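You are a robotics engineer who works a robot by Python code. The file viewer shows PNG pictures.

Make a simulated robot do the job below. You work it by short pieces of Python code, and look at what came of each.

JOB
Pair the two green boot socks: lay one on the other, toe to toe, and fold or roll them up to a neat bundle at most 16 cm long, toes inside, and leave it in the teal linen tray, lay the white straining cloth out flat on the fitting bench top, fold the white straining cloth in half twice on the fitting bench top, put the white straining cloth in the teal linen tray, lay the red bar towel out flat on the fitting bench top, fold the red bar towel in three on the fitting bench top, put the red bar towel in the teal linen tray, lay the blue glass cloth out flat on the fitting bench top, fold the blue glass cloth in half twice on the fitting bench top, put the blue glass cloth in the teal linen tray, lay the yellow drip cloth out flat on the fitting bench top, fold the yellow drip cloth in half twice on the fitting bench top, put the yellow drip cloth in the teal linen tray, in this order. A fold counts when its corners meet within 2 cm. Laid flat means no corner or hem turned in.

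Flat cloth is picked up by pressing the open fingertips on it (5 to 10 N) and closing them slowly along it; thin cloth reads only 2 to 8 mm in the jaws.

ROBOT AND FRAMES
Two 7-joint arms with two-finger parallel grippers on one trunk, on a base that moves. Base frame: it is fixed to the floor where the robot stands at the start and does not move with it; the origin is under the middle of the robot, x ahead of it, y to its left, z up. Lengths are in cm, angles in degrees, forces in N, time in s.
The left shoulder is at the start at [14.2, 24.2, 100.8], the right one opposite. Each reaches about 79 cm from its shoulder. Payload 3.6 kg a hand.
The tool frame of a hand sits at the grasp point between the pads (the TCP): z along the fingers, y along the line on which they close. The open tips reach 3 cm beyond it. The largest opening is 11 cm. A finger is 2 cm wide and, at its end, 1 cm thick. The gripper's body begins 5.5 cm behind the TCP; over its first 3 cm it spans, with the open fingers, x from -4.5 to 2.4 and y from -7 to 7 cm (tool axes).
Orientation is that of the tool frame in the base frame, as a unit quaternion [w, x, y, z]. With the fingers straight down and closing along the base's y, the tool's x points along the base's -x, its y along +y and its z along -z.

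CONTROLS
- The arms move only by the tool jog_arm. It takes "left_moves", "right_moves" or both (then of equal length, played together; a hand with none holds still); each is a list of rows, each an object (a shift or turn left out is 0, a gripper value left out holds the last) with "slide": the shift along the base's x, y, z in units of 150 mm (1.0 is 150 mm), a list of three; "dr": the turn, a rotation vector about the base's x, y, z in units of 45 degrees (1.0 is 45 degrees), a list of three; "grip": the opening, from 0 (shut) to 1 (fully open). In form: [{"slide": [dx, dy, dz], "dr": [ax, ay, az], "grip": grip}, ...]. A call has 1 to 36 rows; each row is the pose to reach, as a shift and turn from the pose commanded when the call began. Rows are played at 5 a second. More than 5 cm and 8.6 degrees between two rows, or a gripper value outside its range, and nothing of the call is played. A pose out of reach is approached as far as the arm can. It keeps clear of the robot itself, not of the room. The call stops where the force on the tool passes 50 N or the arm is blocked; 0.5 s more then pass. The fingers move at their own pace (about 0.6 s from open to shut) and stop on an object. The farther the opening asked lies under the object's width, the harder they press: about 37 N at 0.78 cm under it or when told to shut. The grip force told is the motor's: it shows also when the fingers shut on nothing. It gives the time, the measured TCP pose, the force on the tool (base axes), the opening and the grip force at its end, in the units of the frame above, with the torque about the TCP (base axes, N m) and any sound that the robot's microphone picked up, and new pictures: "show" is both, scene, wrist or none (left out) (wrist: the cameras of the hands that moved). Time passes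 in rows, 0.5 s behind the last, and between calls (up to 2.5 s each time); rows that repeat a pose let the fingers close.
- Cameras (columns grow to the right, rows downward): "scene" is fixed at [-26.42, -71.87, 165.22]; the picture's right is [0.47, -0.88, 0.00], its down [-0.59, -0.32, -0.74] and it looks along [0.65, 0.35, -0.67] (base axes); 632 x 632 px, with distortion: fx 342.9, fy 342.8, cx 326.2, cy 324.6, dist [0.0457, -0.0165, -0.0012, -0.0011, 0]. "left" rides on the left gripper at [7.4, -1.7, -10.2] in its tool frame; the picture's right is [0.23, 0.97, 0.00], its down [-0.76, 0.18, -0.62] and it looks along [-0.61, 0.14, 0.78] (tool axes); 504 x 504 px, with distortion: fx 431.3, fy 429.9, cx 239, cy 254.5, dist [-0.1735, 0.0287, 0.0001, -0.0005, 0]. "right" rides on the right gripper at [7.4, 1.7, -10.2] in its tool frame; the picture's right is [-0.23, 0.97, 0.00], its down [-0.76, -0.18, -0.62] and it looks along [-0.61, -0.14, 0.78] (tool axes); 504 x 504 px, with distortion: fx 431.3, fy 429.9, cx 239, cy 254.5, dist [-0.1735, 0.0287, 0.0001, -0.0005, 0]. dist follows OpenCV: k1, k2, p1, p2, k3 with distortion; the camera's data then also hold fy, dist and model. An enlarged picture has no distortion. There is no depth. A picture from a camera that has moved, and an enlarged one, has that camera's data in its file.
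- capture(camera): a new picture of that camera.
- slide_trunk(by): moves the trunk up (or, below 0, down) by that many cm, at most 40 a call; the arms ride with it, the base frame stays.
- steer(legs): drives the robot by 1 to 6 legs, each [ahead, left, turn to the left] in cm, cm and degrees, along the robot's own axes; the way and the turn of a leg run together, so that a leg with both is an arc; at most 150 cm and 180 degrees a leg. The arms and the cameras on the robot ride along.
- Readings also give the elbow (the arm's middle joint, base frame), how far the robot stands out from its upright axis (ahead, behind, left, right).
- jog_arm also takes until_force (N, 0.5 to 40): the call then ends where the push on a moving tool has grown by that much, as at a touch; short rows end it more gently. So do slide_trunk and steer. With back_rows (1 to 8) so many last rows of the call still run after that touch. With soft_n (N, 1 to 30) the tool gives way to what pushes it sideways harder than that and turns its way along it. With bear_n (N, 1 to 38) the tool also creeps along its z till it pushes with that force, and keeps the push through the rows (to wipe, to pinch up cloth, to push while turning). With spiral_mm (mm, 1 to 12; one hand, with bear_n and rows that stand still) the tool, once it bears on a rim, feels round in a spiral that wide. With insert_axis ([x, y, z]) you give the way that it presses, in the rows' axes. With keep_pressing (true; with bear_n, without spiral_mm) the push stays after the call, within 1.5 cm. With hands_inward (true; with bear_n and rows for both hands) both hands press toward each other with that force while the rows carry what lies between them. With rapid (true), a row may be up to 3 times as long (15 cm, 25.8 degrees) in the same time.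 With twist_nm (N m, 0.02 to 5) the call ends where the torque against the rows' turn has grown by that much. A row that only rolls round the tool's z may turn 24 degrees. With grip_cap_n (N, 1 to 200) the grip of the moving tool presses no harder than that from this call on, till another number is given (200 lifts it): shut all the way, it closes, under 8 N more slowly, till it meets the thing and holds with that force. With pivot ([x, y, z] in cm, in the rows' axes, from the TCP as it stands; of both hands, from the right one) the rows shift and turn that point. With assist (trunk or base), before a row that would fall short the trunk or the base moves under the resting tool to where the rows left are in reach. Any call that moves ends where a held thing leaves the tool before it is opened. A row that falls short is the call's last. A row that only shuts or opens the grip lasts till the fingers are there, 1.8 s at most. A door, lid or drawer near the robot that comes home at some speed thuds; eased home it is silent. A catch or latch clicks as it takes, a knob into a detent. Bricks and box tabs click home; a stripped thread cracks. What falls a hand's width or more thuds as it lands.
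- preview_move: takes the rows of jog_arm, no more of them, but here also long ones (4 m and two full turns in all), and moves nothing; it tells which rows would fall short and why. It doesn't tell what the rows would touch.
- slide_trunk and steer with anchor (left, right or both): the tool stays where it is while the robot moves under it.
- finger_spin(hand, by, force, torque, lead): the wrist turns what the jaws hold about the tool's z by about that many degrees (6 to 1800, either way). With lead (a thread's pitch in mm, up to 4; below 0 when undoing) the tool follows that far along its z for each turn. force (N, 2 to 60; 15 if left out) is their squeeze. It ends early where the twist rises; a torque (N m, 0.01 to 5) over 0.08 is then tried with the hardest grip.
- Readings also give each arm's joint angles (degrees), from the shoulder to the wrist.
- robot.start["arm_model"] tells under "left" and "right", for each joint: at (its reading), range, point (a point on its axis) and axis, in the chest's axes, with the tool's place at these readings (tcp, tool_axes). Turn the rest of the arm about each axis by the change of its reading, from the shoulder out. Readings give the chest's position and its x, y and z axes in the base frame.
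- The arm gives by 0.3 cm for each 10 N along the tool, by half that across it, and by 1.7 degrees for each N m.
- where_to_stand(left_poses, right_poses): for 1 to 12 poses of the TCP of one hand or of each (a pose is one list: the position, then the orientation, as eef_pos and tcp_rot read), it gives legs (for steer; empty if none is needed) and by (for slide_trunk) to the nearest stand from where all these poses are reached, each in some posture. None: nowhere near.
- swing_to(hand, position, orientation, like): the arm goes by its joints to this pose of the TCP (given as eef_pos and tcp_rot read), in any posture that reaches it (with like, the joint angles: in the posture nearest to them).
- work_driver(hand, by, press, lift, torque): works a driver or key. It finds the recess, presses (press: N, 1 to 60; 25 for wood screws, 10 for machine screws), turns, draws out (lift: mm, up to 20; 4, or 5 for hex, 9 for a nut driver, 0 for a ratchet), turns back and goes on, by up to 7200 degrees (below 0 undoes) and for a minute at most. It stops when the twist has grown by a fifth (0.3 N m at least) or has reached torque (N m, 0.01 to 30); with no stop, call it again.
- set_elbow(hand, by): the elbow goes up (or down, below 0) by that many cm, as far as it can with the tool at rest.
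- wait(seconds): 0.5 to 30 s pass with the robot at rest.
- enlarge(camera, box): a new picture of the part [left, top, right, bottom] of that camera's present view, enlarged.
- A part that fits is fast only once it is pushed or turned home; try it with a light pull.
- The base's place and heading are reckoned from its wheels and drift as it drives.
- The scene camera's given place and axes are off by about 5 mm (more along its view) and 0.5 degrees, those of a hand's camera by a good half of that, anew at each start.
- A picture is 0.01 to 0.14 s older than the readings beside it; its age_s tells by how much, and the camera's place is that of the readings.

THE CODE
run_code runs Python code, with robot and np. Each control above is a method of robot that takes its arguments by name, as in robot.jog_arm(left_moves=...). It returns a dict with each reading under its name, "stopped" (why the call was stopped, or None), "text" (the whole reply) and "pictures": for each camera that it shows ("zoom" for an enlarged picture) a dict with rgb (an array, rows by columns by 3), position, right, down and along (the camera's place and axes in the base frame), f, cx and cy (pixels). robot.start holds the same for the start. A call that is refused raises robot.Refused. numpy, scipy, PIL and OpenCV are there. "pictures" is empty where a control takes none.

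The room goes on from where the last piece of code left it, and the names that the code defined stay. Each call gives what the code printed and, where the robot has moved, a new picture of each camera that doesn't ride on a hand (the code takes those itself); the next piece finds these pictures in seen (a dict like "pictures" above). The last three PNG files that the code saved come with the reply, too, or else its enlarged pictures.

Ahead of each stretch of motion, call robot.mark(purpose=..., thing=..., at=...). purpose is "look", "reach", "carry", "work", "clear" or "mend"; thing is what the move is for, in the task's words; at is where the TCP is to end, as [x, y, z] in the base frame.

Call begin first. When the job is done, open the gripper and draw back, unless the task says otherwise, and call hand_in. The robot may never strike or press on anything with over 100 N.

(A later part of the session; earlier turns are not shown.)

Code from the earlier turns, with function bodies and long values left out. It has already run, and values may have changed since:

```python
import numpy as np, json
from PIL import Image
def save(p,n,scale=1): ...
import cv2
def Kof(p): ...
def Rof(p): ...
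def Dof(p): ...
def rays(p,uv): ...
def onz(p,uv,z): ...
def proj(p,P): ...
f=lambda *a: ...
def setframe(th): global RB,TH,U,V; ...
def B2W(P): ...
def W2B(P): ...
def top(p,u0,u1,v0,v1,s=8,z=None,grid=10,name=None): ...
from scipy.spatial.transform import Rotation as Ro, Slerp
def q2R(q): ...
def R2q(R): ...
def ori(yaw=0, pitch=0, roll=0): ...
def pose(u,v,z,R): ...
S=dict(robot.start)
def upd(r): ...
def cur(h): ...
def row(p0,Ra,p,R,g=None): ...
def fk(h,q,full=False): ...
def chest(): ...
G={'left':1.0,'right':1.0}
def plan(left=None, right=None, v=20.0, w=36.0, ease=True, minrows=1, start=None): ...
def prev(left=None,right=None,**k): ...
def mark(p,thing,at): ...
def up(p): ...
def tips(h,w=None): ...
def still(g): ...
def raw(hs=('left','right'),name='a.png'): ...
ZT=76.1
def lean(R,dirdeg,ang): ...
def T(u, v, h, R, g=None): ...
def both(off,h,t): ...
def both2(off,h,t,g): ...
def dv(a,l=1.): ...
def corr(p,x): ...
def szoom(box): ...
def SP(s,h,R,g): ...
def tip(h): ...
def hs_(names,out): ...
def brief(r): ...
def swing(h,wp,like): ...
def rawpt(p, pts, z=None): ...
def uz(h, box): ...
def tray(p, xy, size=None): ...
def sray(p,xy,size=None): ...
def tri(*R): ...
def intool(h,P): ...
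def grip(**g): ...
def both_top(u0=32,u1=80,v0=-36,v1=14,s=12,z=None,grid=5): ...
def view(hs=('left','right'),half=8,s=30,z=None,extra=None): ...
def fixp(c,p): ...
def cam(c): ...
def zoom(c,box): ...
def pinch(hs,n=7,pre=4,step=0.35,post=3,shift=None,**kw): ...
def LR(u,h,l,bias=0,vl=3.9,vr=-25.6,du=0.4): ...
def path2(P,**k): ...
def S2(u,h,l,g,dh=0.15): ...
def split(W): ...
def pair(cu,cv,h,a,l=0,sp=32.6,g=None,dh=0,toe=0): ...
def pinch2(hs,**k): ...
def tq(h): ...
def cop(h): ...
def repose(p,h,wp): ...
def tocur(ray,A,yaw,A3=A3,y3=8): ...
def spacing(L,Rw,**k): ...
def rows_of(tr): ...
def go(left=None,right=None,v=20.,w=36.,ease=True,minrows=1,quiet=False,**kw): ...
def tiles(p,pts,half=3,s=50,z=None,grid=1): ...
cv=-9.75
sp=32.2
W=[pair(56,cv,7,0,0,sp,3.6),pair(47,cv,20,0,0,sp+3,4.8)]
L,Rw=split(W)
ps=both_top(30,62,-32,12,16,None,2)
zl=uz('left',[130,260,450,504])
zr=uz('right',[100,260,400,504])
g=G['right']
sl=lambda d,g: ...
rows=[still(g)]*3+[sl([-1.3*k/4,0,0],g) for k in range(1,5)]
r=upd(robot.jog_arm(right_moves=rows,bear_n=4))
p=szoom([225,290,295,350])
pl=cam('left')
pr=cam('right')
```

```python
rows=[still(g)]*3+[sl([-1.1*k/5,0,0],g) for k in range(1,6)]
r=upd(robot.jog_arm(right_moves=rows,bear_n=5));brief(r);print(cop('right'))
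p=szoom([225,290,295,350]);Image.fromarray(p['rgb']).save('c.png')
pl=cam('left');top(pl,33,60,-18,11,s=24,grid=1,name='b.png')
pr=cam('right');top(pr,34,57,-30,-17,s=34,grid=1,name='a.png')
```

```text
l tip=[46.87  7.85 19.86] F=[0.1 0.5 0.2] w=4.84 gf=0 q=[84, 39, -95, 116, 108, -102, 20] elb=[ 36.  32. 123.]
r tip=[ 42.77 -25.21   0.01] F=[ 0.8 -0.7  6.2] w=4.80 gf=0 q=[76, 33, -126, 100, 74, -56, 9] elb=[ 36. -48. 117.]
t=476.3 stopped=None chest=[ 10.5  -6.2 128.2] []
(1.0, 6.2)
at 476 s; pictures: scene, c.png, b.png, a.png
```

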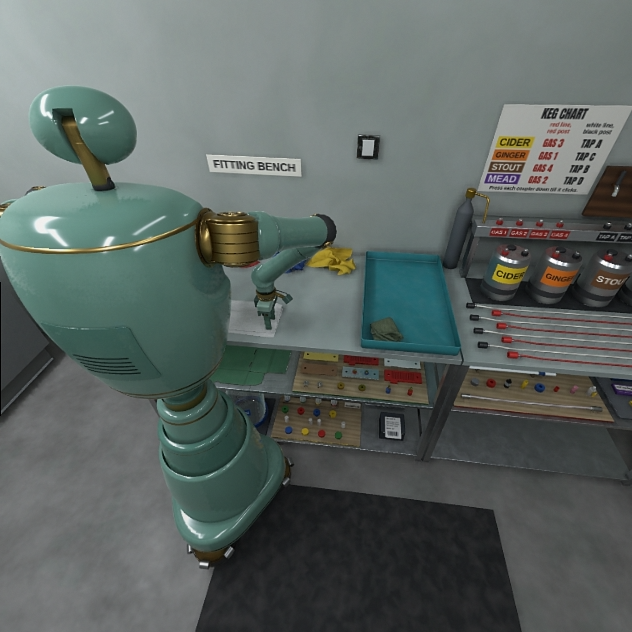

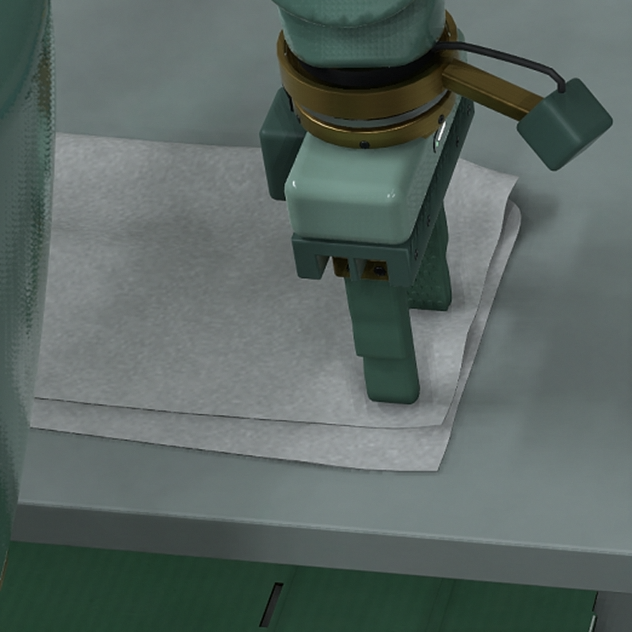

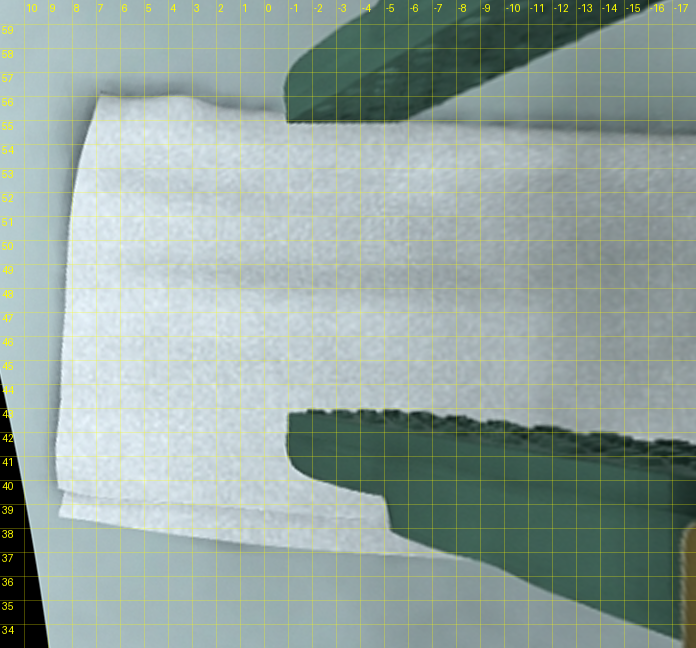

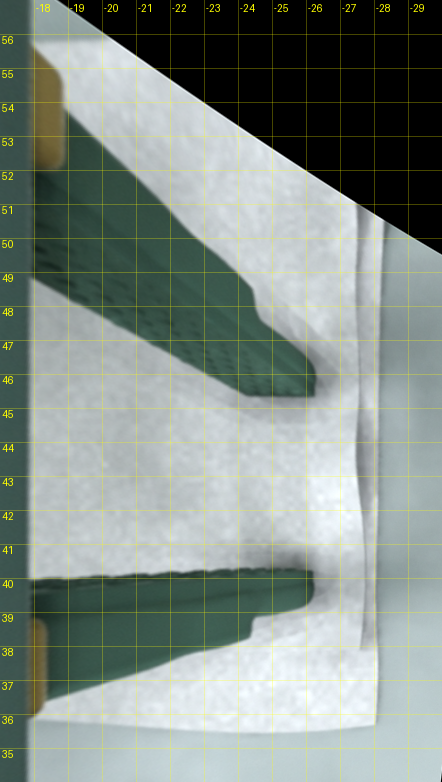

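```python
mark('mend','white straining cloth',[38.1,-25.2,ZT+3])
go(None,[T(42.6,-25.2,1.0,ori(90),4.4),T(39,-25.2,1.2,ori(90),3.0),T(38.05,-25.2,0.15,ori(90),3.0)],v=8,minrows=7,quiet=True)
g=G['right'];print(tip('right'),S['right_gripper_width'])
rows=[still(g)]*4+[sl([-0.68*k/4,0,0],g-1.36/11*k/4) for k in range(1,5)]+[sl([-0.68,0,0],g-1.36/11)]
r=upd(robot.jog_arm(right_moves=rows,bear_n=5));G['right']=g-1.36/11;brief(r);print(cop('right'))
p=szoom([225,290,295,350]);Image.fromarray(p['rgb']).save('c.png')
pl=cam('left');top(pl,33,60,-18,11,s=24,grid=1,name='b.png')
pr=uz('right',[100,200,420,500]);top(pr,33,46,-30,-19,s=50,grid=1,name='a.png')
```

```text
[ 37.99 -25.16   0.25] 3.0
l tip=[46.87  7.85 19.86] F=[0.1 0.2 0. ] w=4.84 gf=0 q=[84, 39, -95, 116, 108, -102, 20] elb=[ 36.  32. 123.]
r tip=[ 37.41 -24.93   0.01] F=[ 1.7 -0.6  5.2] w=1.64 gf=0 q=[72, 36, -125, 109, 65, -63, 20] elb=[ 34. -50. 115.]
t=480.8 stopped=None chest=[ 10.7  -6.1 128.1] []
(-0.75, 5.2)
at 481 s; pictures: scene, c.png, b.png, a.png
```

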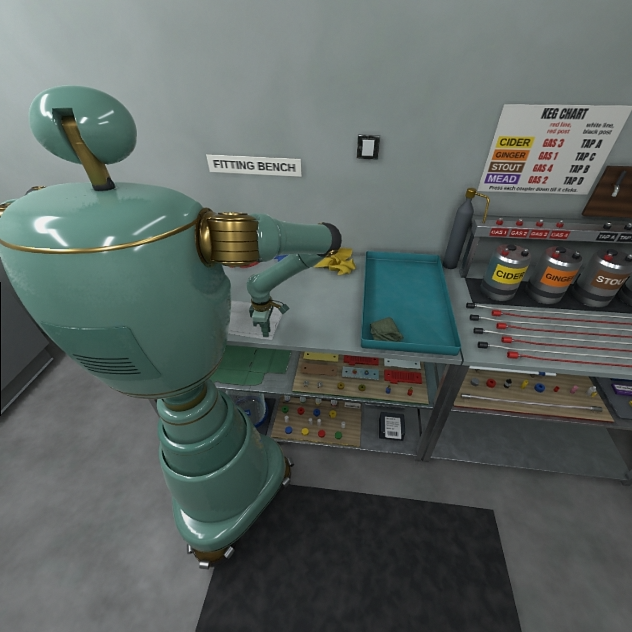

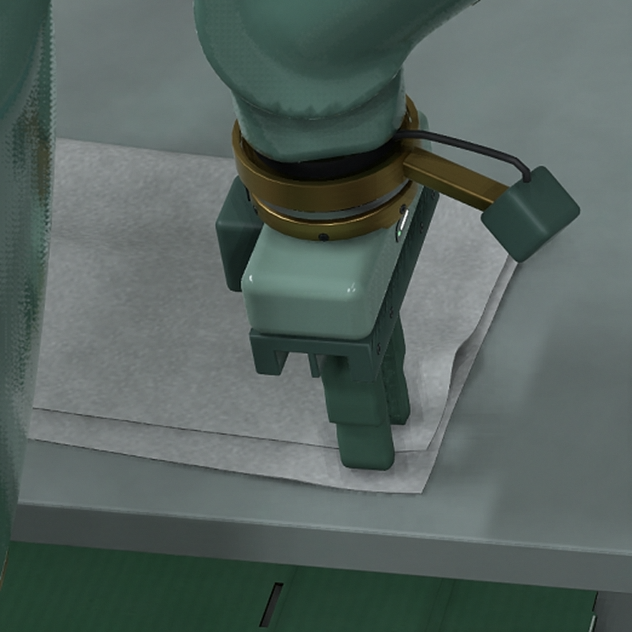

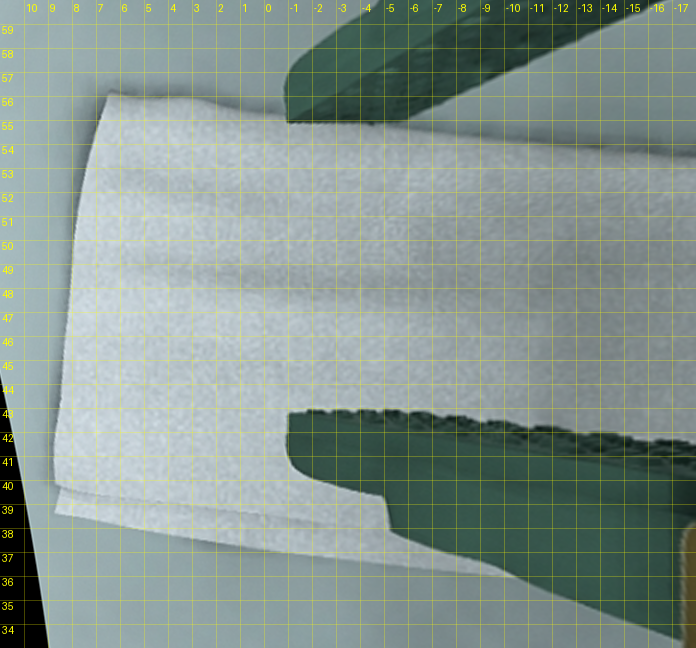

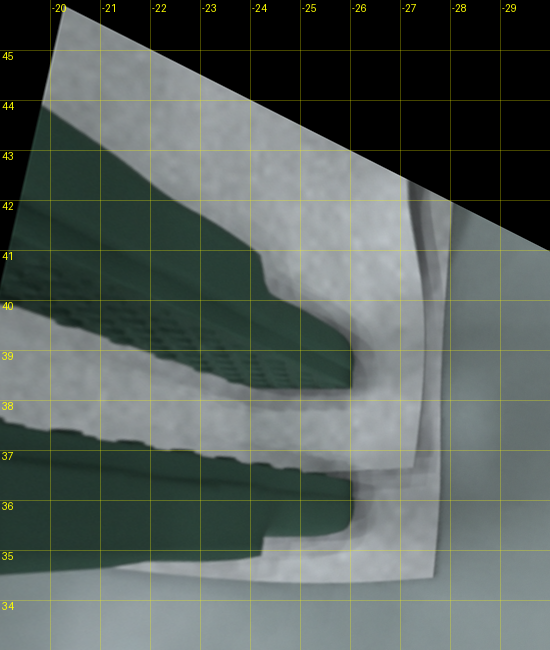

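```python
Rl=lean(ori(90),0,1.6)
go(None,[T(37.3,-25.0,0.9,Rl,2.4),T(36.95,-25.2,0.8,Rl,3.0),T(36.95,-25.2,0.1,Rl,3.0)],v=5,minrows=5,quiet=True)
g=G['right']
r=upd(robot.jog_arm(right_moves=[still(g)]*4,bear_n=5));brief(r);print(cop('right'))
pr=uz('right',[100,200,420,500]);top(pr,33,46,-30,-19,s=50,grid=1,name='a.png')
```

```text
l tip=[46.86  7.84 19.86] F=[-0.2 -0.1  0.5] w=4.84 gf=0 q=[84, 39, -95, 116, 108, -102, 20] elb=[ 36.  32. 123.]
r tip=[ 36.82 -25.16   0.12] F=[-0.6  0.   4.7] w=3.05 gf=0 q=[71, 37, -125, 110, 63, -64, 22] elb=[ 34. -50. 116.]
t=483.1 stopped=None chest=[ 10.6  -6.  128.1] ['left_mean force: [-0.03, 0.02, -0.04]', 'right_mean force: [-0.61, -0.03, 5.2]']
(0.84, 4.7)
at 483 s; pictures: scene, a.png
```

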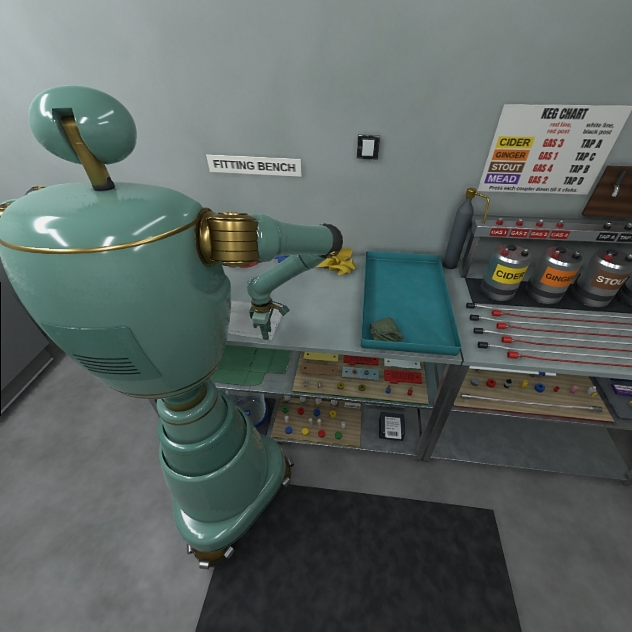

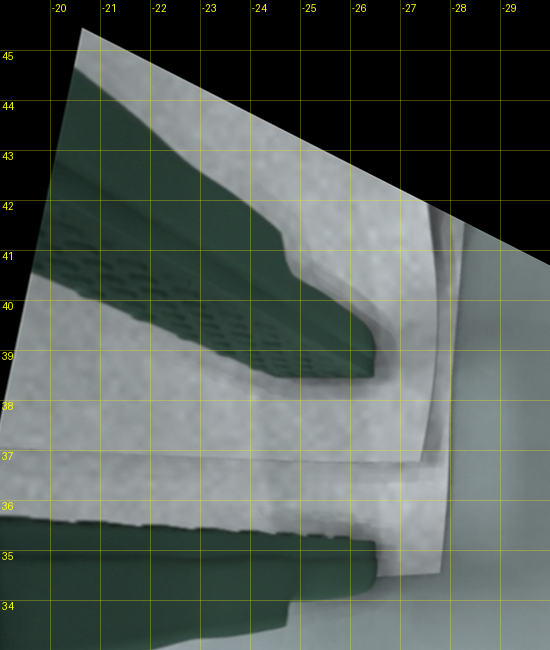

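```python
rows=[sl([-0.65*k/4,0,0],g-1.3/11*k/4) for k in range(1,5)]+[sl([-0.65,0,0],g-1.3/11)]
r=upd(robot.jog_arm(right_moves=rows,bear_n=4.5));G['right']=g-1.3/11;brief(r);print(cop('right'))
p=szoom([220,290,290,355]);Image.fromarray(p['rgb']).save('c.png')
pl=cam('left');top(pl,33,60,-18,11,s=24,grid=1,name='b.png')
pr=uz('right',[100,200,420,500]);top(pr,33,46,-30,-19,s=50,grid=1,name='a.png')
```

```text
l tip=[46.87  7.85 19.86] F=[-1.3  0.6  0.1] w=4.84 gf=0 q=[84, 39, -95, 116, 108, -102, 20] elb=[ 36.  32. 123.]
r tip=[ 36.32 -25.19   0.03] F=[ 1.1 -0.1  4.9] w=1.70 gf=1 q=[70, 37, -125, 112, 61, -64, 23] elb=[ 34. -51. 115.]
t=484.3 stopped=None chest=[ 10.7  -6.1 128.1] []
(0.24, 4.9)
at 484 s; pictures: scene, c.png, b.png, a.png
```

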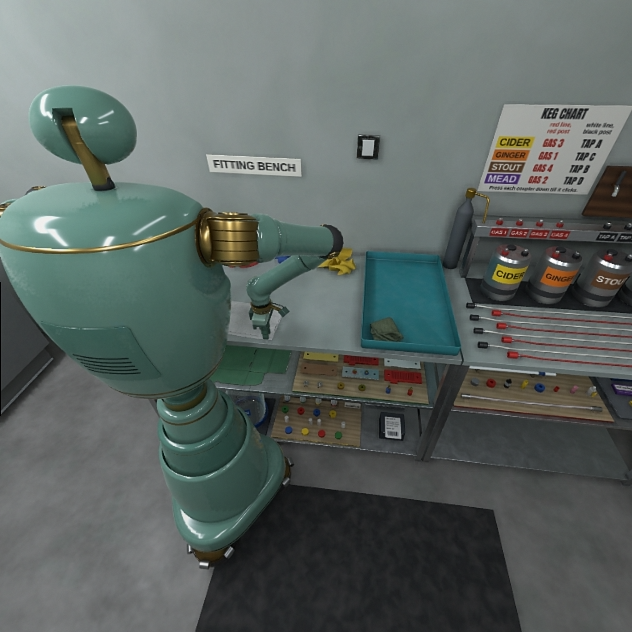

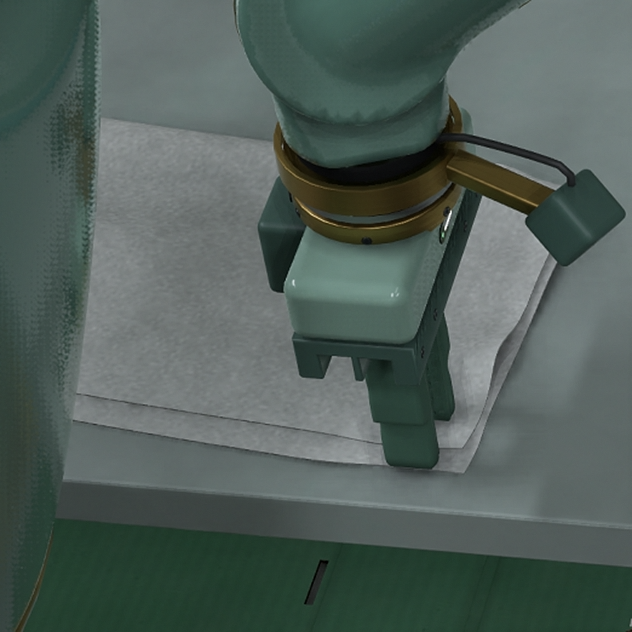

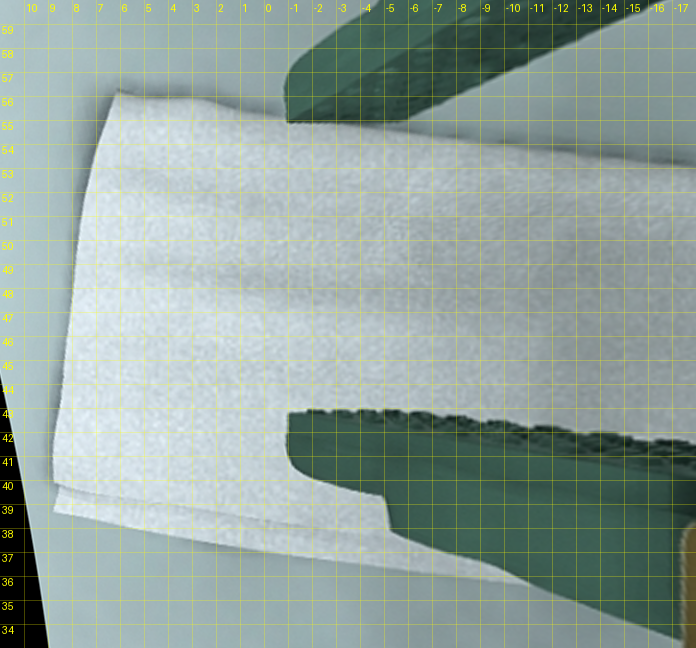

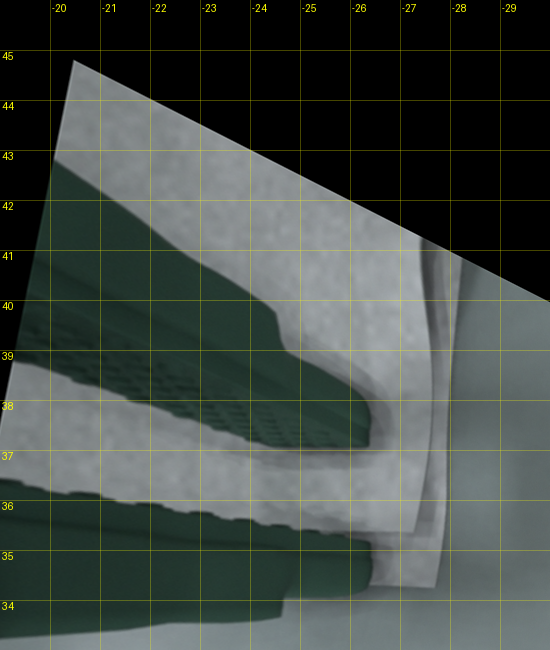

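```python
mark('reach','white straining cloth',[46,-25,ZT+22])
go(None,[T(36.3,-25.2,2.5,Rl,1.7),T(40,-25.2,11,ori(90),3.5),T(46,-25,19,ori(90),4.8)],v=20)
ps=both_top(30,60,-32,12,16,None,2)
```

```text
l tip=[46.88  7.83 19.86] F=[0.1 0.4 0.7] w=4.84 gf=0 q=[84, 39, -95, 116, 108, -102, 20] elb=[ 36.  32. 123.]
r tip=[ 45.87 -24.99  18.84] F=[ 0.3  0.1 -1. ] w=4.80 gf=0 q=[98, 43, -116, 118, 102, -78, 8] elb=[ 35. -53. 128.]
t=486.5 stopped=None chest=[ 10.7  -6.1 128.1] []
at 487 s; pictures: scene, t2.png, a.png, b.png
```

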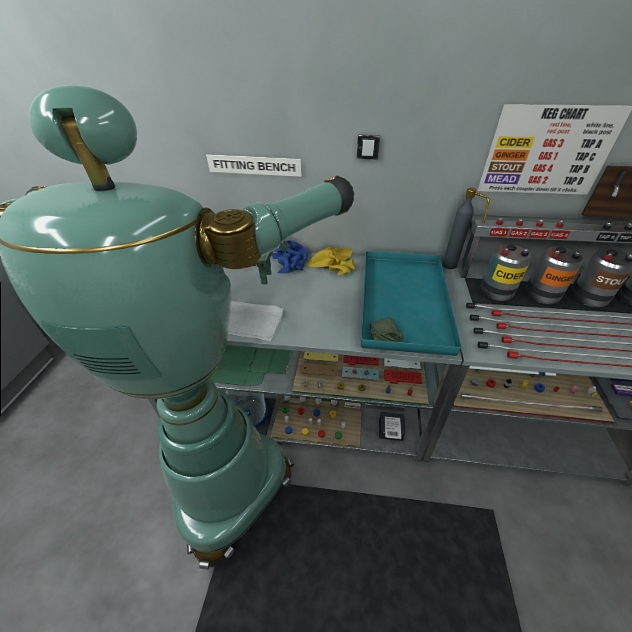

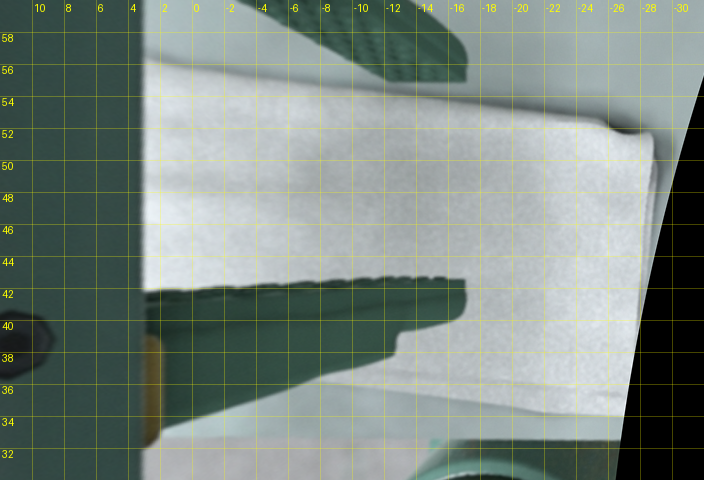

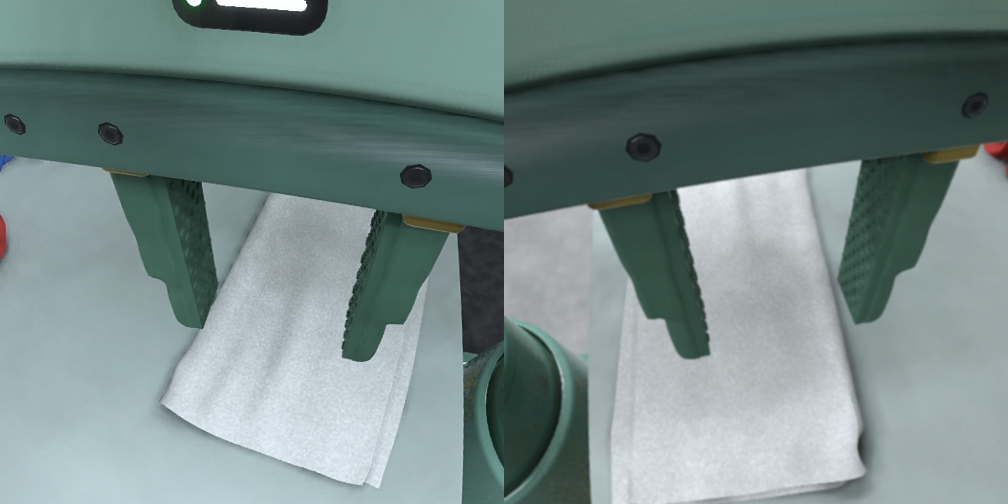

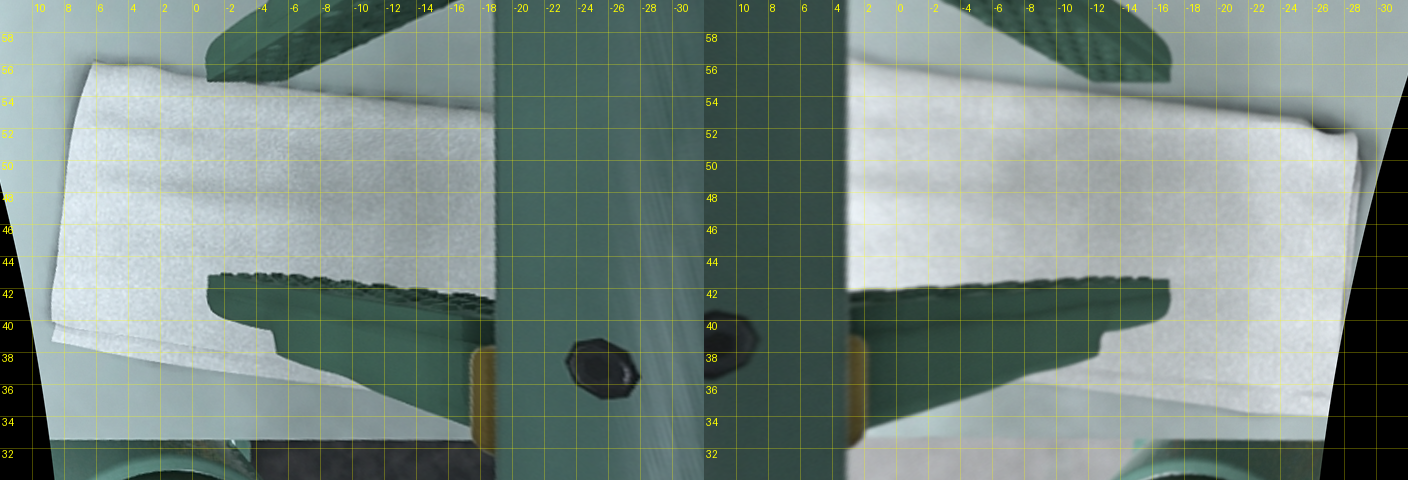

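```python
mark('reach','white straining cloth',[37.1,-9.45,ZT+3.8])
W=[pair(45.5,-9.5,13,42,0,26,4.8,toe=3),pair(44.6,-10.05,5,80,0,16.5,4.8,toe=5),pair(44.6,-10.05,0.8,85,0,15.05,4.8,toe=5)]
L,Rw=split(W)
t=prev(L,Rw)
if 'every' in t:
    go(L,Rw,v=20,w=40)
    ps=view(half=5,s=50)
```

```text
14 rows: every row is in reach
l tip=[36.92 -9.54  1.07] F=[-0.9  1.1  0. ] w=4.84 gf=0 q=[57, 7, -105, 94, 72, -93, 121] elb=[ 35.  16. 108.]
r tip=[ 52.2  -10.92   0.9 ] F=[ 0.1 -0.3 -0.9] w=4.80 gf=0 q=[68, 7, -104, 61, 100, -75, -95] elb=[ 38. -35. 113.]
t=490.2 stopped=None chest=[ 10.7  -6.1 128. ] []
at 490 s; pictures: scene, t.png, a.png, b.png
```

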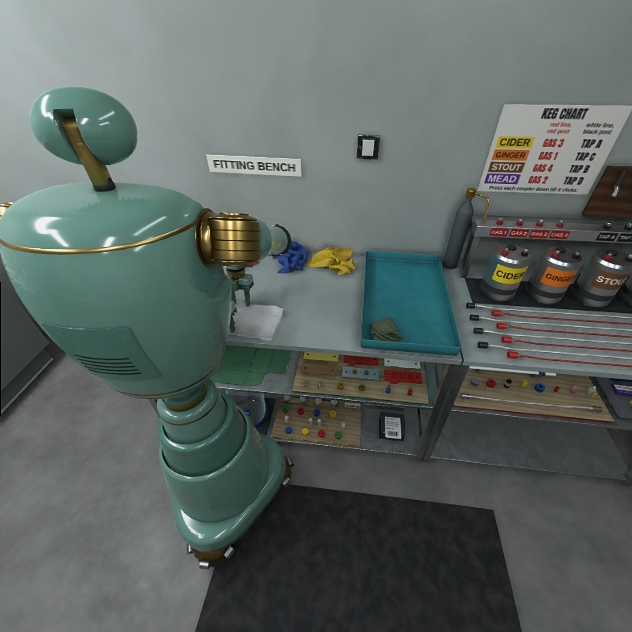

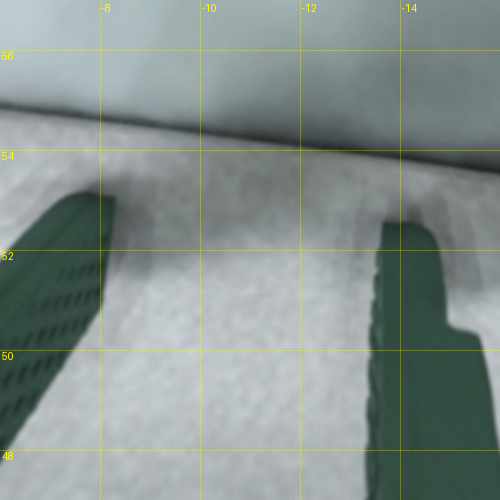

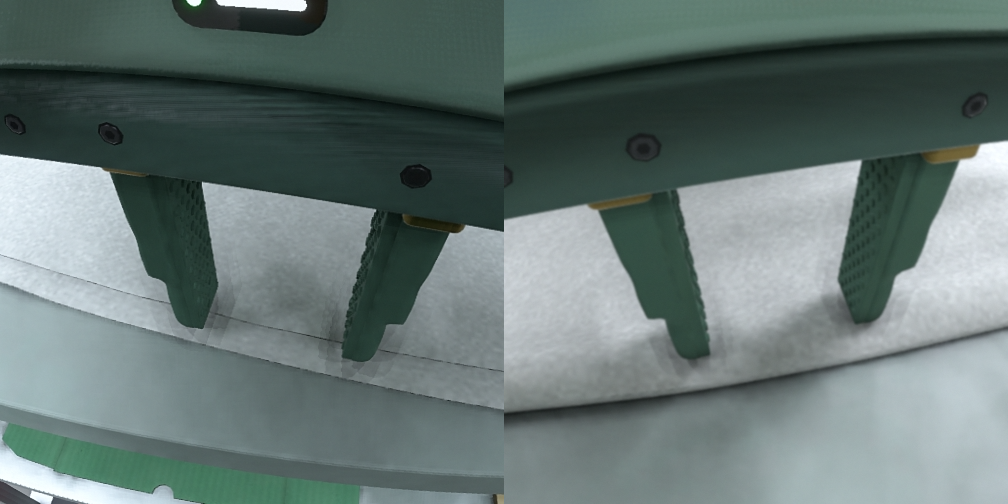

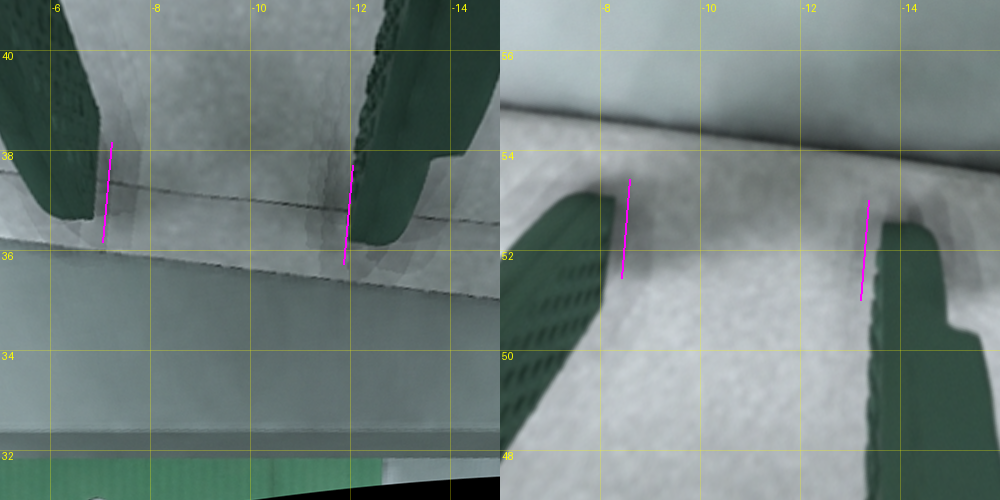

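```python
mark('work','white straining cloth',[37.0,-9.4,ZT+3])
L,Rw=split([pair(44.7,-10.0,0.15,85,0,15.3,4.8,toe=5)])
go(L,Rw,v=4,minrows=2,quiet=True)
r=upd(robot.jog_arm(left_moves=[still(G['left'])]*4,right_moves=[still(G['right'])]*4,bear_n=7));brief(r);print(cop('left'),cop('right'))
ps=view(half=5,s=50)
```

```text
l tip=[37.29 -9.32  0.06] F=[0.6 0.1 6.4] w=4.84 gf=0 q=[56, 7, -105, 92, 70, -92, 120] elb=[ 34.  16. 107.]
r tip=[ 52.55 -10.57   0.09] F=[-3.4  1.6  8. ] w=4.81 gf=0 q=[67, 5, -104, 58, 99, -74, -96] elb=[ 38. -34. 112.]
t=492.2 stopped=None chest=[ 10.5  -6.2 127.9] ['left_mean force: [1.07, -0.18, 5.95]', 'right_mean force: [-2.81, 0.13, 7.53]']
(1.04, 6.3) (-1.99, 7.7)
at 492 s; pictures: scene, t.png, a.png, b.png
```

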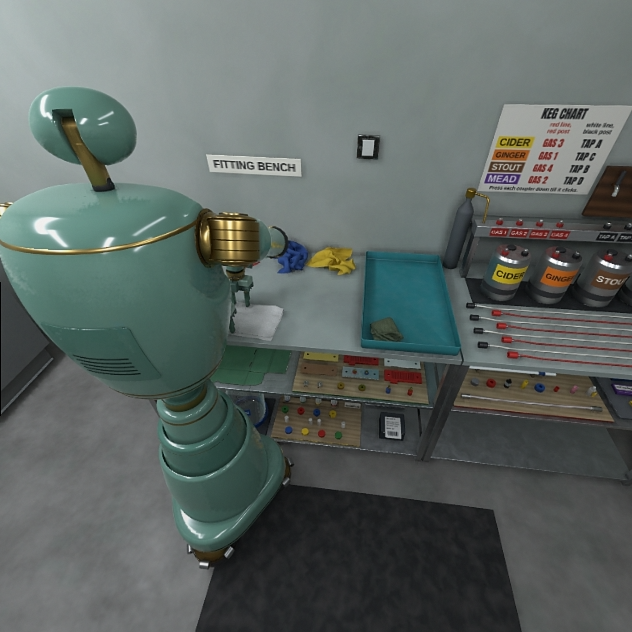

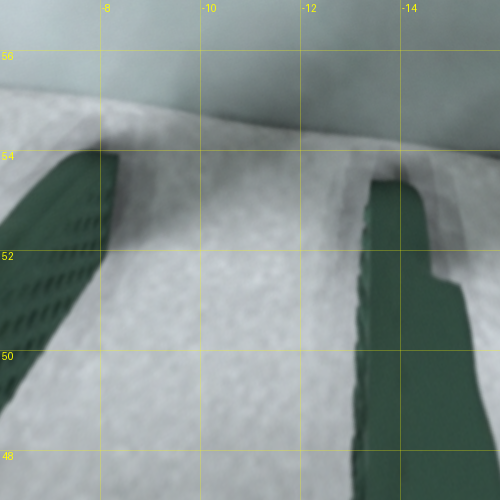

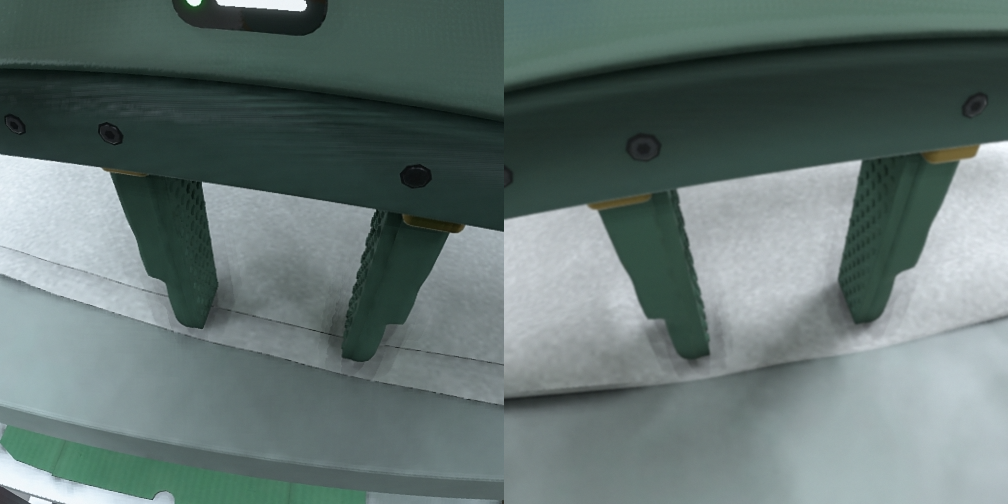

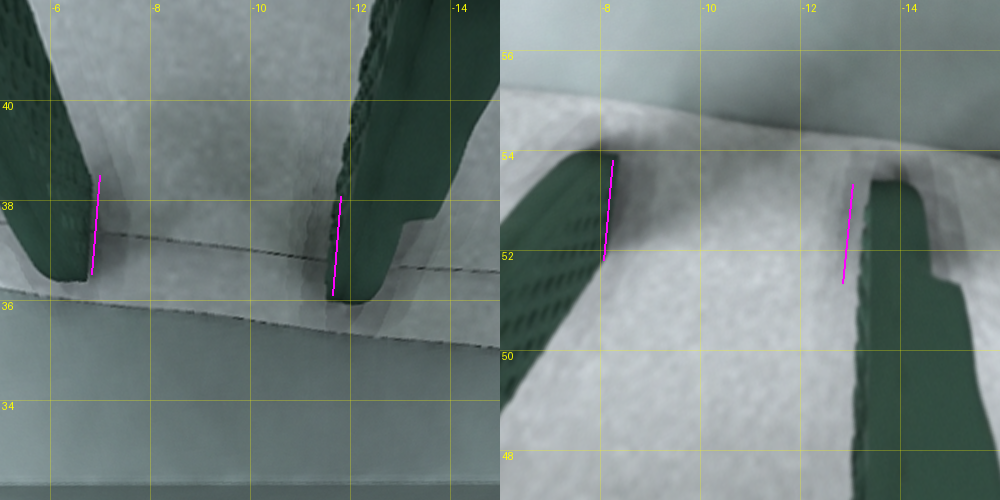

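```python
def pinch3(hs,n=7,pre=2,step=0.4,post=3,shift=None,tilt=None):
    # tilt[h]=(direction in bench degrees toward which the fingers lean, degrees)
    N=int(np.ceil(max(G[h] for h in hs)*11/step));mv={}
    for h in hs:
        s=B2W(list((shift or {}).get(h,(0,0)))+[0])/15
        if np.linalg.norm(s)<1e-6: s=cur(h)[1].apply([0.12,0,0])*[1,1,0]/15
        dr=np.zeros(3);s0=np.zeros(3)
        if tilt and h in tilt:
            Q=lean(Ro.identity(),*tilt[h]);dr=np.degrees(Q.as_rotvec())/45;z=cur(h)[1].apply([0,0,3.]);s0=(z-Q.apply(z))/15
        mk=lambda f,g:{'slide':[float(a) for a in s0+s*f],'dr':[float(a) for a in dr],'grip':float(max(0,g))}
        mv[h+'_moves']=[mk(0,G[h])]*pre+[mk((i+1)/N,G[h]*(1-(i+1)/N)) for i in range(N)]+[mk(1,0)]*post
    r=upd(robot.jog_arm(**mv,bear_n=n))
    if r['stopped'] and 'left the tool' in r['stopped']:
        print(r['stopped']);r=upd(robot.jog_arm(**{h+'_moves':[still(0)]*3 for h in hs},bear_n=5))
    for h in hs:G[h]=0. if r[h+'_gripper_width']<1.6 else r[h+'_gripper_width']/11
    brief(r);return r
r=pinch3(['left','right'],n=7,tilt={'left':(85,0.2),'right':(85,0.45)})
a=up(uz('left',[170,250,400,440]));b=up(uz('right',[170,250,400,440]))
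Image.fromarray(np.hstack([a,b])).save('c.png')
ps=view(half=7,s=36)
```

```text
l tip=[37.25 -9.25  0.05] F=[1.6 0.7 6.3] w=0.30 gf=7 q=[56, 7, -105, 92, 70, -92, 120] elb=[ 34.  16. 107.]
r tip=[ 52.58 -10.58   0.09] F=[-2.5  0.9  5.8] w=0.41 gf=12 q=[67, 6, -103, 58, 98, -74, -96] elb=[ 38. -34. 112.]
t=501.1 stopped=None chest=[ 10.5  -6.2 127.9] ['left_mean force: [1.12, 0.78, 6.41]', 'right_mean force: [-2.03, -1.07, 6.95]']
at 501 s; pictures: scene, t.png, a.png, b.png
```

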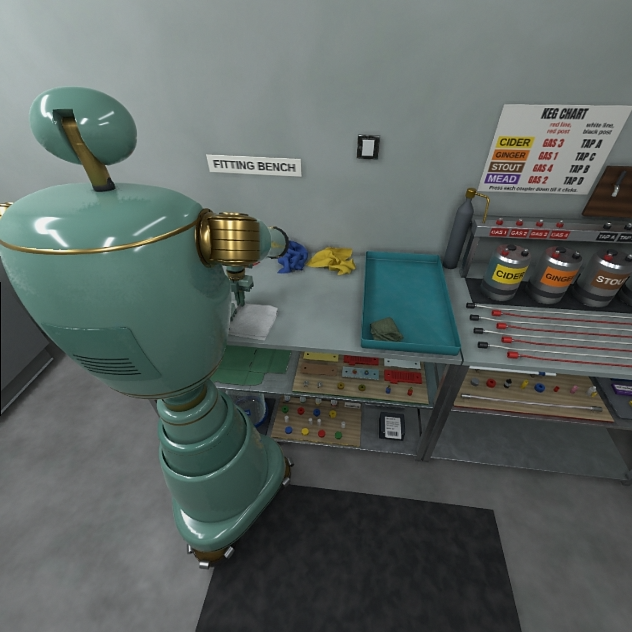

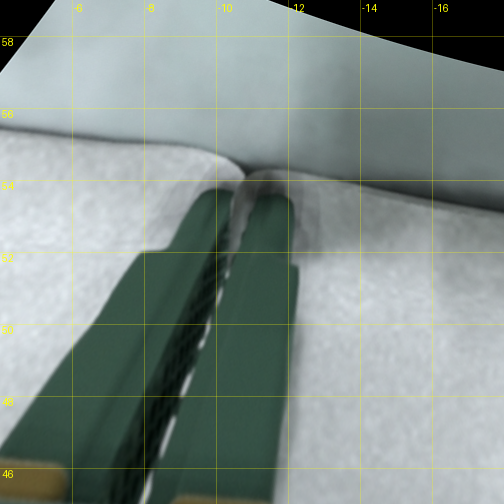

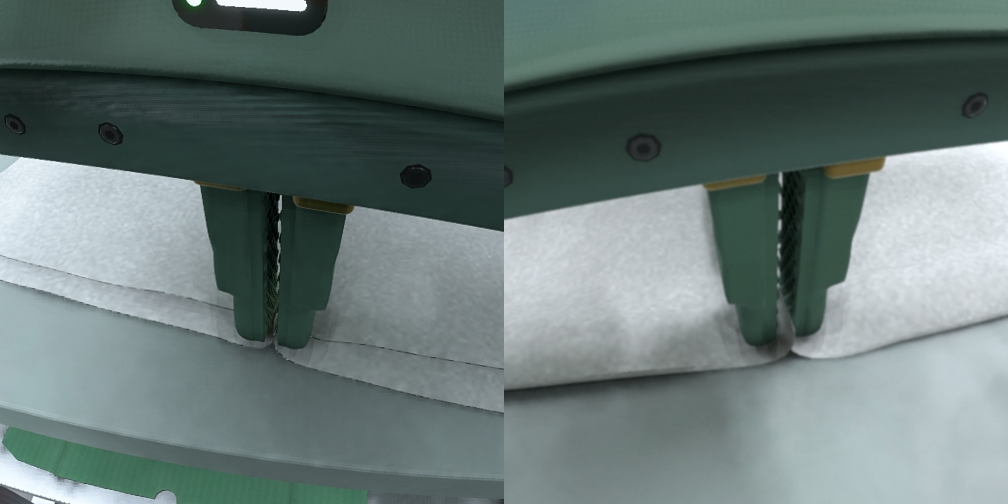

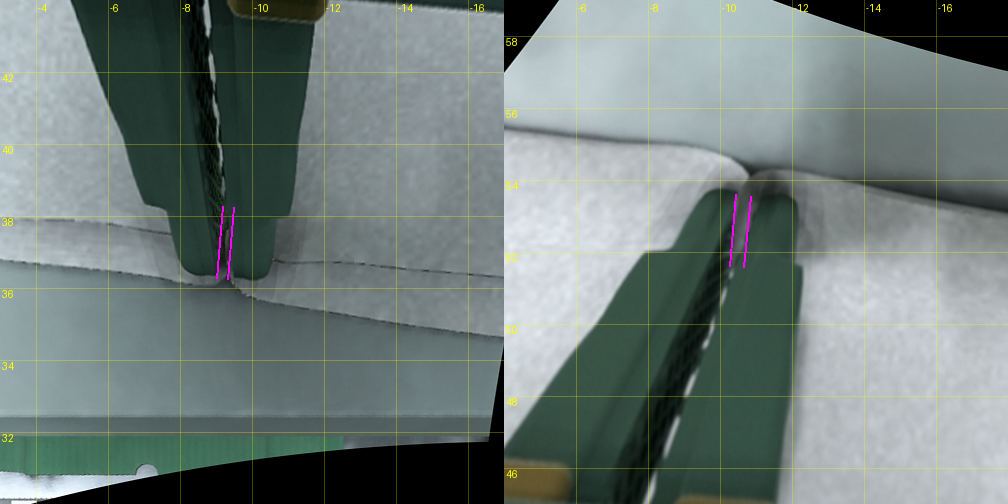

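```python
sp=15.3
W=[pair(44.9,-9.9,5,85,0,sp,0,toe=5),pair(45,-9.9,12,80,0,sp,0,toe=5)]
L,Rw=split(W);go(L,Rw,v=14)
ps={h:cam(h) for h in('left','right')}
Image.fromarray(np.hstack([up(ps[h]) for h in ps])).save('a.png')
p=szoom([205,270,295,360]);Image.fromarray(p['rgb']).save('b.png')
```

```text
l tip=[37.23 -8.39 11.62] F=[ 0.9  0.4 -0.6] w=0.31 gf=6 q=[70, 10, -102, 111, 89, -105, 129] elb=[ 39.  17. 114.]
r tip=[ 52.32 -11.19  11.97] F=[-0.6 -0.5  0. ] w=0.41 gf=12 q=[80, 15, -102, 82, 107, -85, -77] elb=[ 40. -39. 119.]
t=502.8 stopped=None chest=[ 10.6  -6.  128.2] []
at 503 s; pictures: scene, a.png, b.png
```

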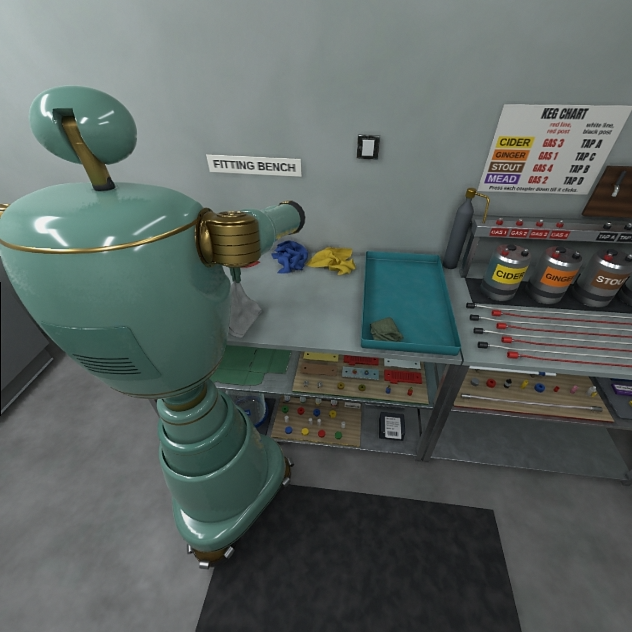

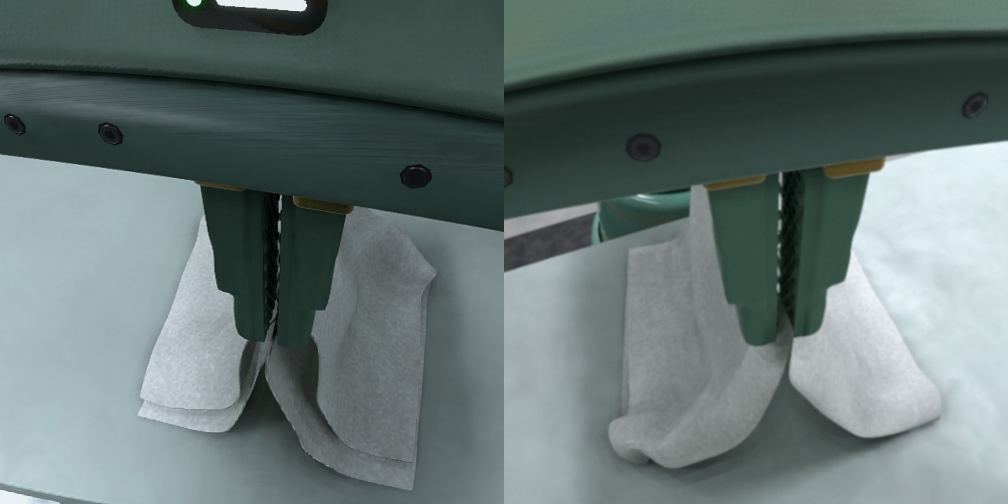

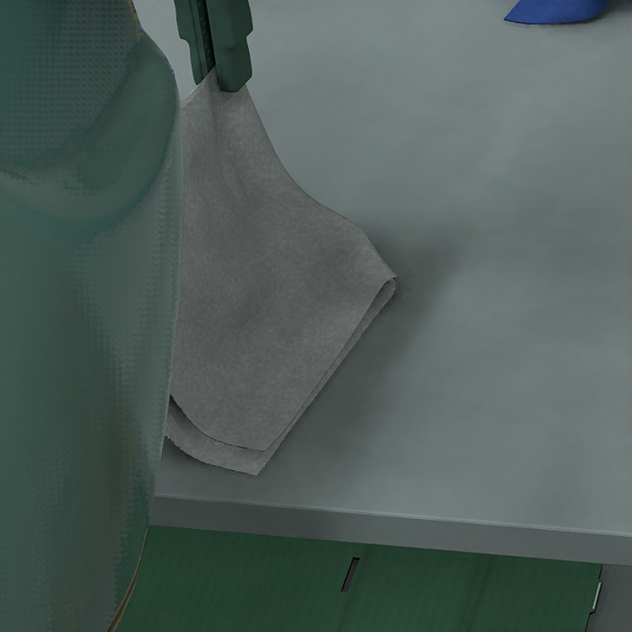

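```python
cv=-10;sp=15.2
mark('work','white straining cloth',[55,-2.4,ZT+4])
W=[pair(44,cv,19,62,0,sp,0,toe=5),pair(39,cv,20,28,0,sp,toe=5),pair(33.5,cv,19.5,5,-3,sp,toe=5),pair(29.8,cv,17,0,-8,sp,toe=5),pair(29.8,cv,11.5,0,-10,sp,toe=5)]
L,Rw=split(W)
t=prev(L,Rw)
if 'every' in t:
    go(L,Rw,v=14,w=32)
    ps={h:cam(h) for h in('left','right')}
    Image.fromarray(np.hstack([up(ps[h]) for h in ps])).save('a.png')
```

```text
15 rows: every row is in reach
l tip=[30.06 -2.53 11.79] F=[-0.3 -0.8 -0.4] w=0.31 gf=6 q=[61, 25, -96, 124, 94, -104, 43] elb=[ 35.  25. 111.]
r tip=[ 29.94 -17.62  11.19] F=[-0.5  1.1 -0.4] w=0.41 gf=12 q=[83, 32, -122, 130, 83, -71, 34] elb=[ 37. -48. 121.]
t=507.5 stopped=None chest=[ 10.6  -6.  128.2] []
at 508 s; pictures: scene, a.png
```

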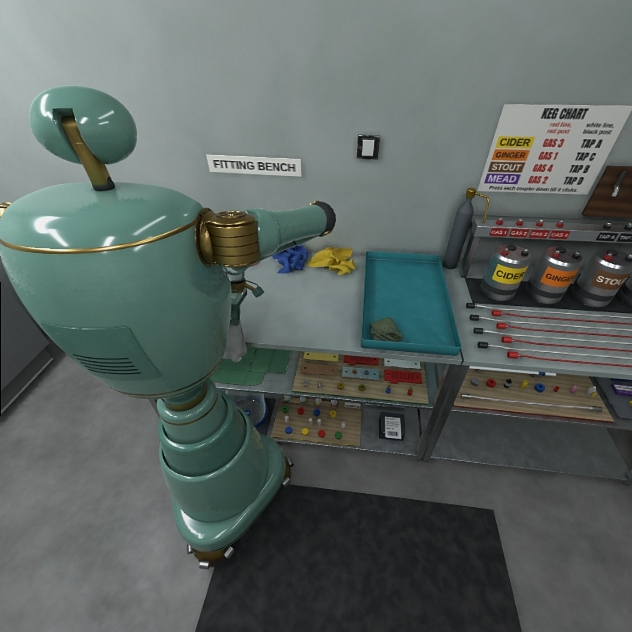

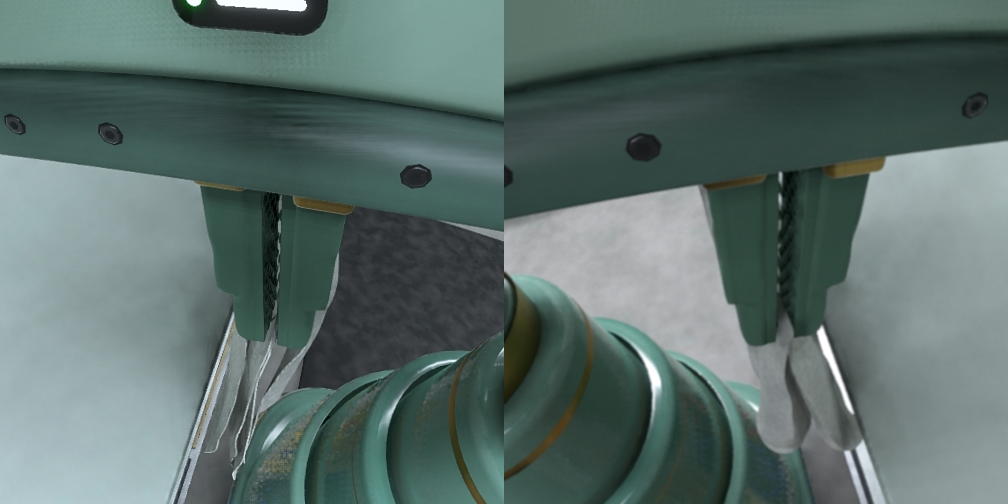

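```python
W=[pair(36,cv,8,0,-14,sp,toe=5),pair(45,cv,4,0,-18,sp,toe=5),pair(53.5,cv,1.2,0,-20,sp,toe=5)]
L,Rw=split(W)
t=prev(L,Rw)
if 'every' in t:
    go(L,Rw,v=14,quiet=True)
    mark('clear','white straining cloth',[52,0,ZT+16])
    W=[pair(54.8,cv,1.35,0,-10,sp,3.2,toe=5),pair(57,cv,1.6,0,-4,sp,3.2,toe=5)]
    L,Rw=split(W);go(L,Rw,v=5,minrows=6,quiet=True)
    W=[pair(56.5,cv,6,0,0,sp+1,3.8,toe=5),pair(50,cv,15,0,0,sp+6,5.2,toe=3)]
    L,Rw=split(W);go(L,Rw,v=20)
    ps=both_top(32,60,-24,4,24,None,2)
```

```text
8 rows: every row is in reach
l tip=[53.02 -2.53  1.04] F=[ 0.3 -0.2  1.4] w=0.35 gf=8 q=[61, -3, -80, 31, 106, -97, -27] elb=[ 37.  10. 111.]
r tip=[ 53.32 -17.35   0.98] F=[-1.2  0.2  0.5] w=0.41 gf=12 q=[68, 7, -104, 40, 127, -85, -35] elb=[ 38. -35. 113.]
t=512.8 stopped=None chest=[ 10.6  -6.  128.1] ['left hand out of reach, approached as far as the arm can: row 11 (row 11: the arm is stretched; short by 0.5 cm and 0.0 degrees)']
l tip=[50.15  0.67 14.67] F=[-0.3 -1.7 -0.7] w=5.14 gf=0 q=[73, 26, -89, 99, 100, -100, 15] elb=[ 38.  26. 117.]
r tip=[ 49.89 -21.    15.11] F=[-0.9 -0.5 -0.9] w=5.20 gf=0 q=[96, 33, -119, 106, 101, -68, 2] elb=[ 38. -49. 126.]
t=517.9 stopped=None chest=[ 10.7  -6.  127.9] []
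at 518 s; pictures: scene, t2.png, a.png, b.png
```

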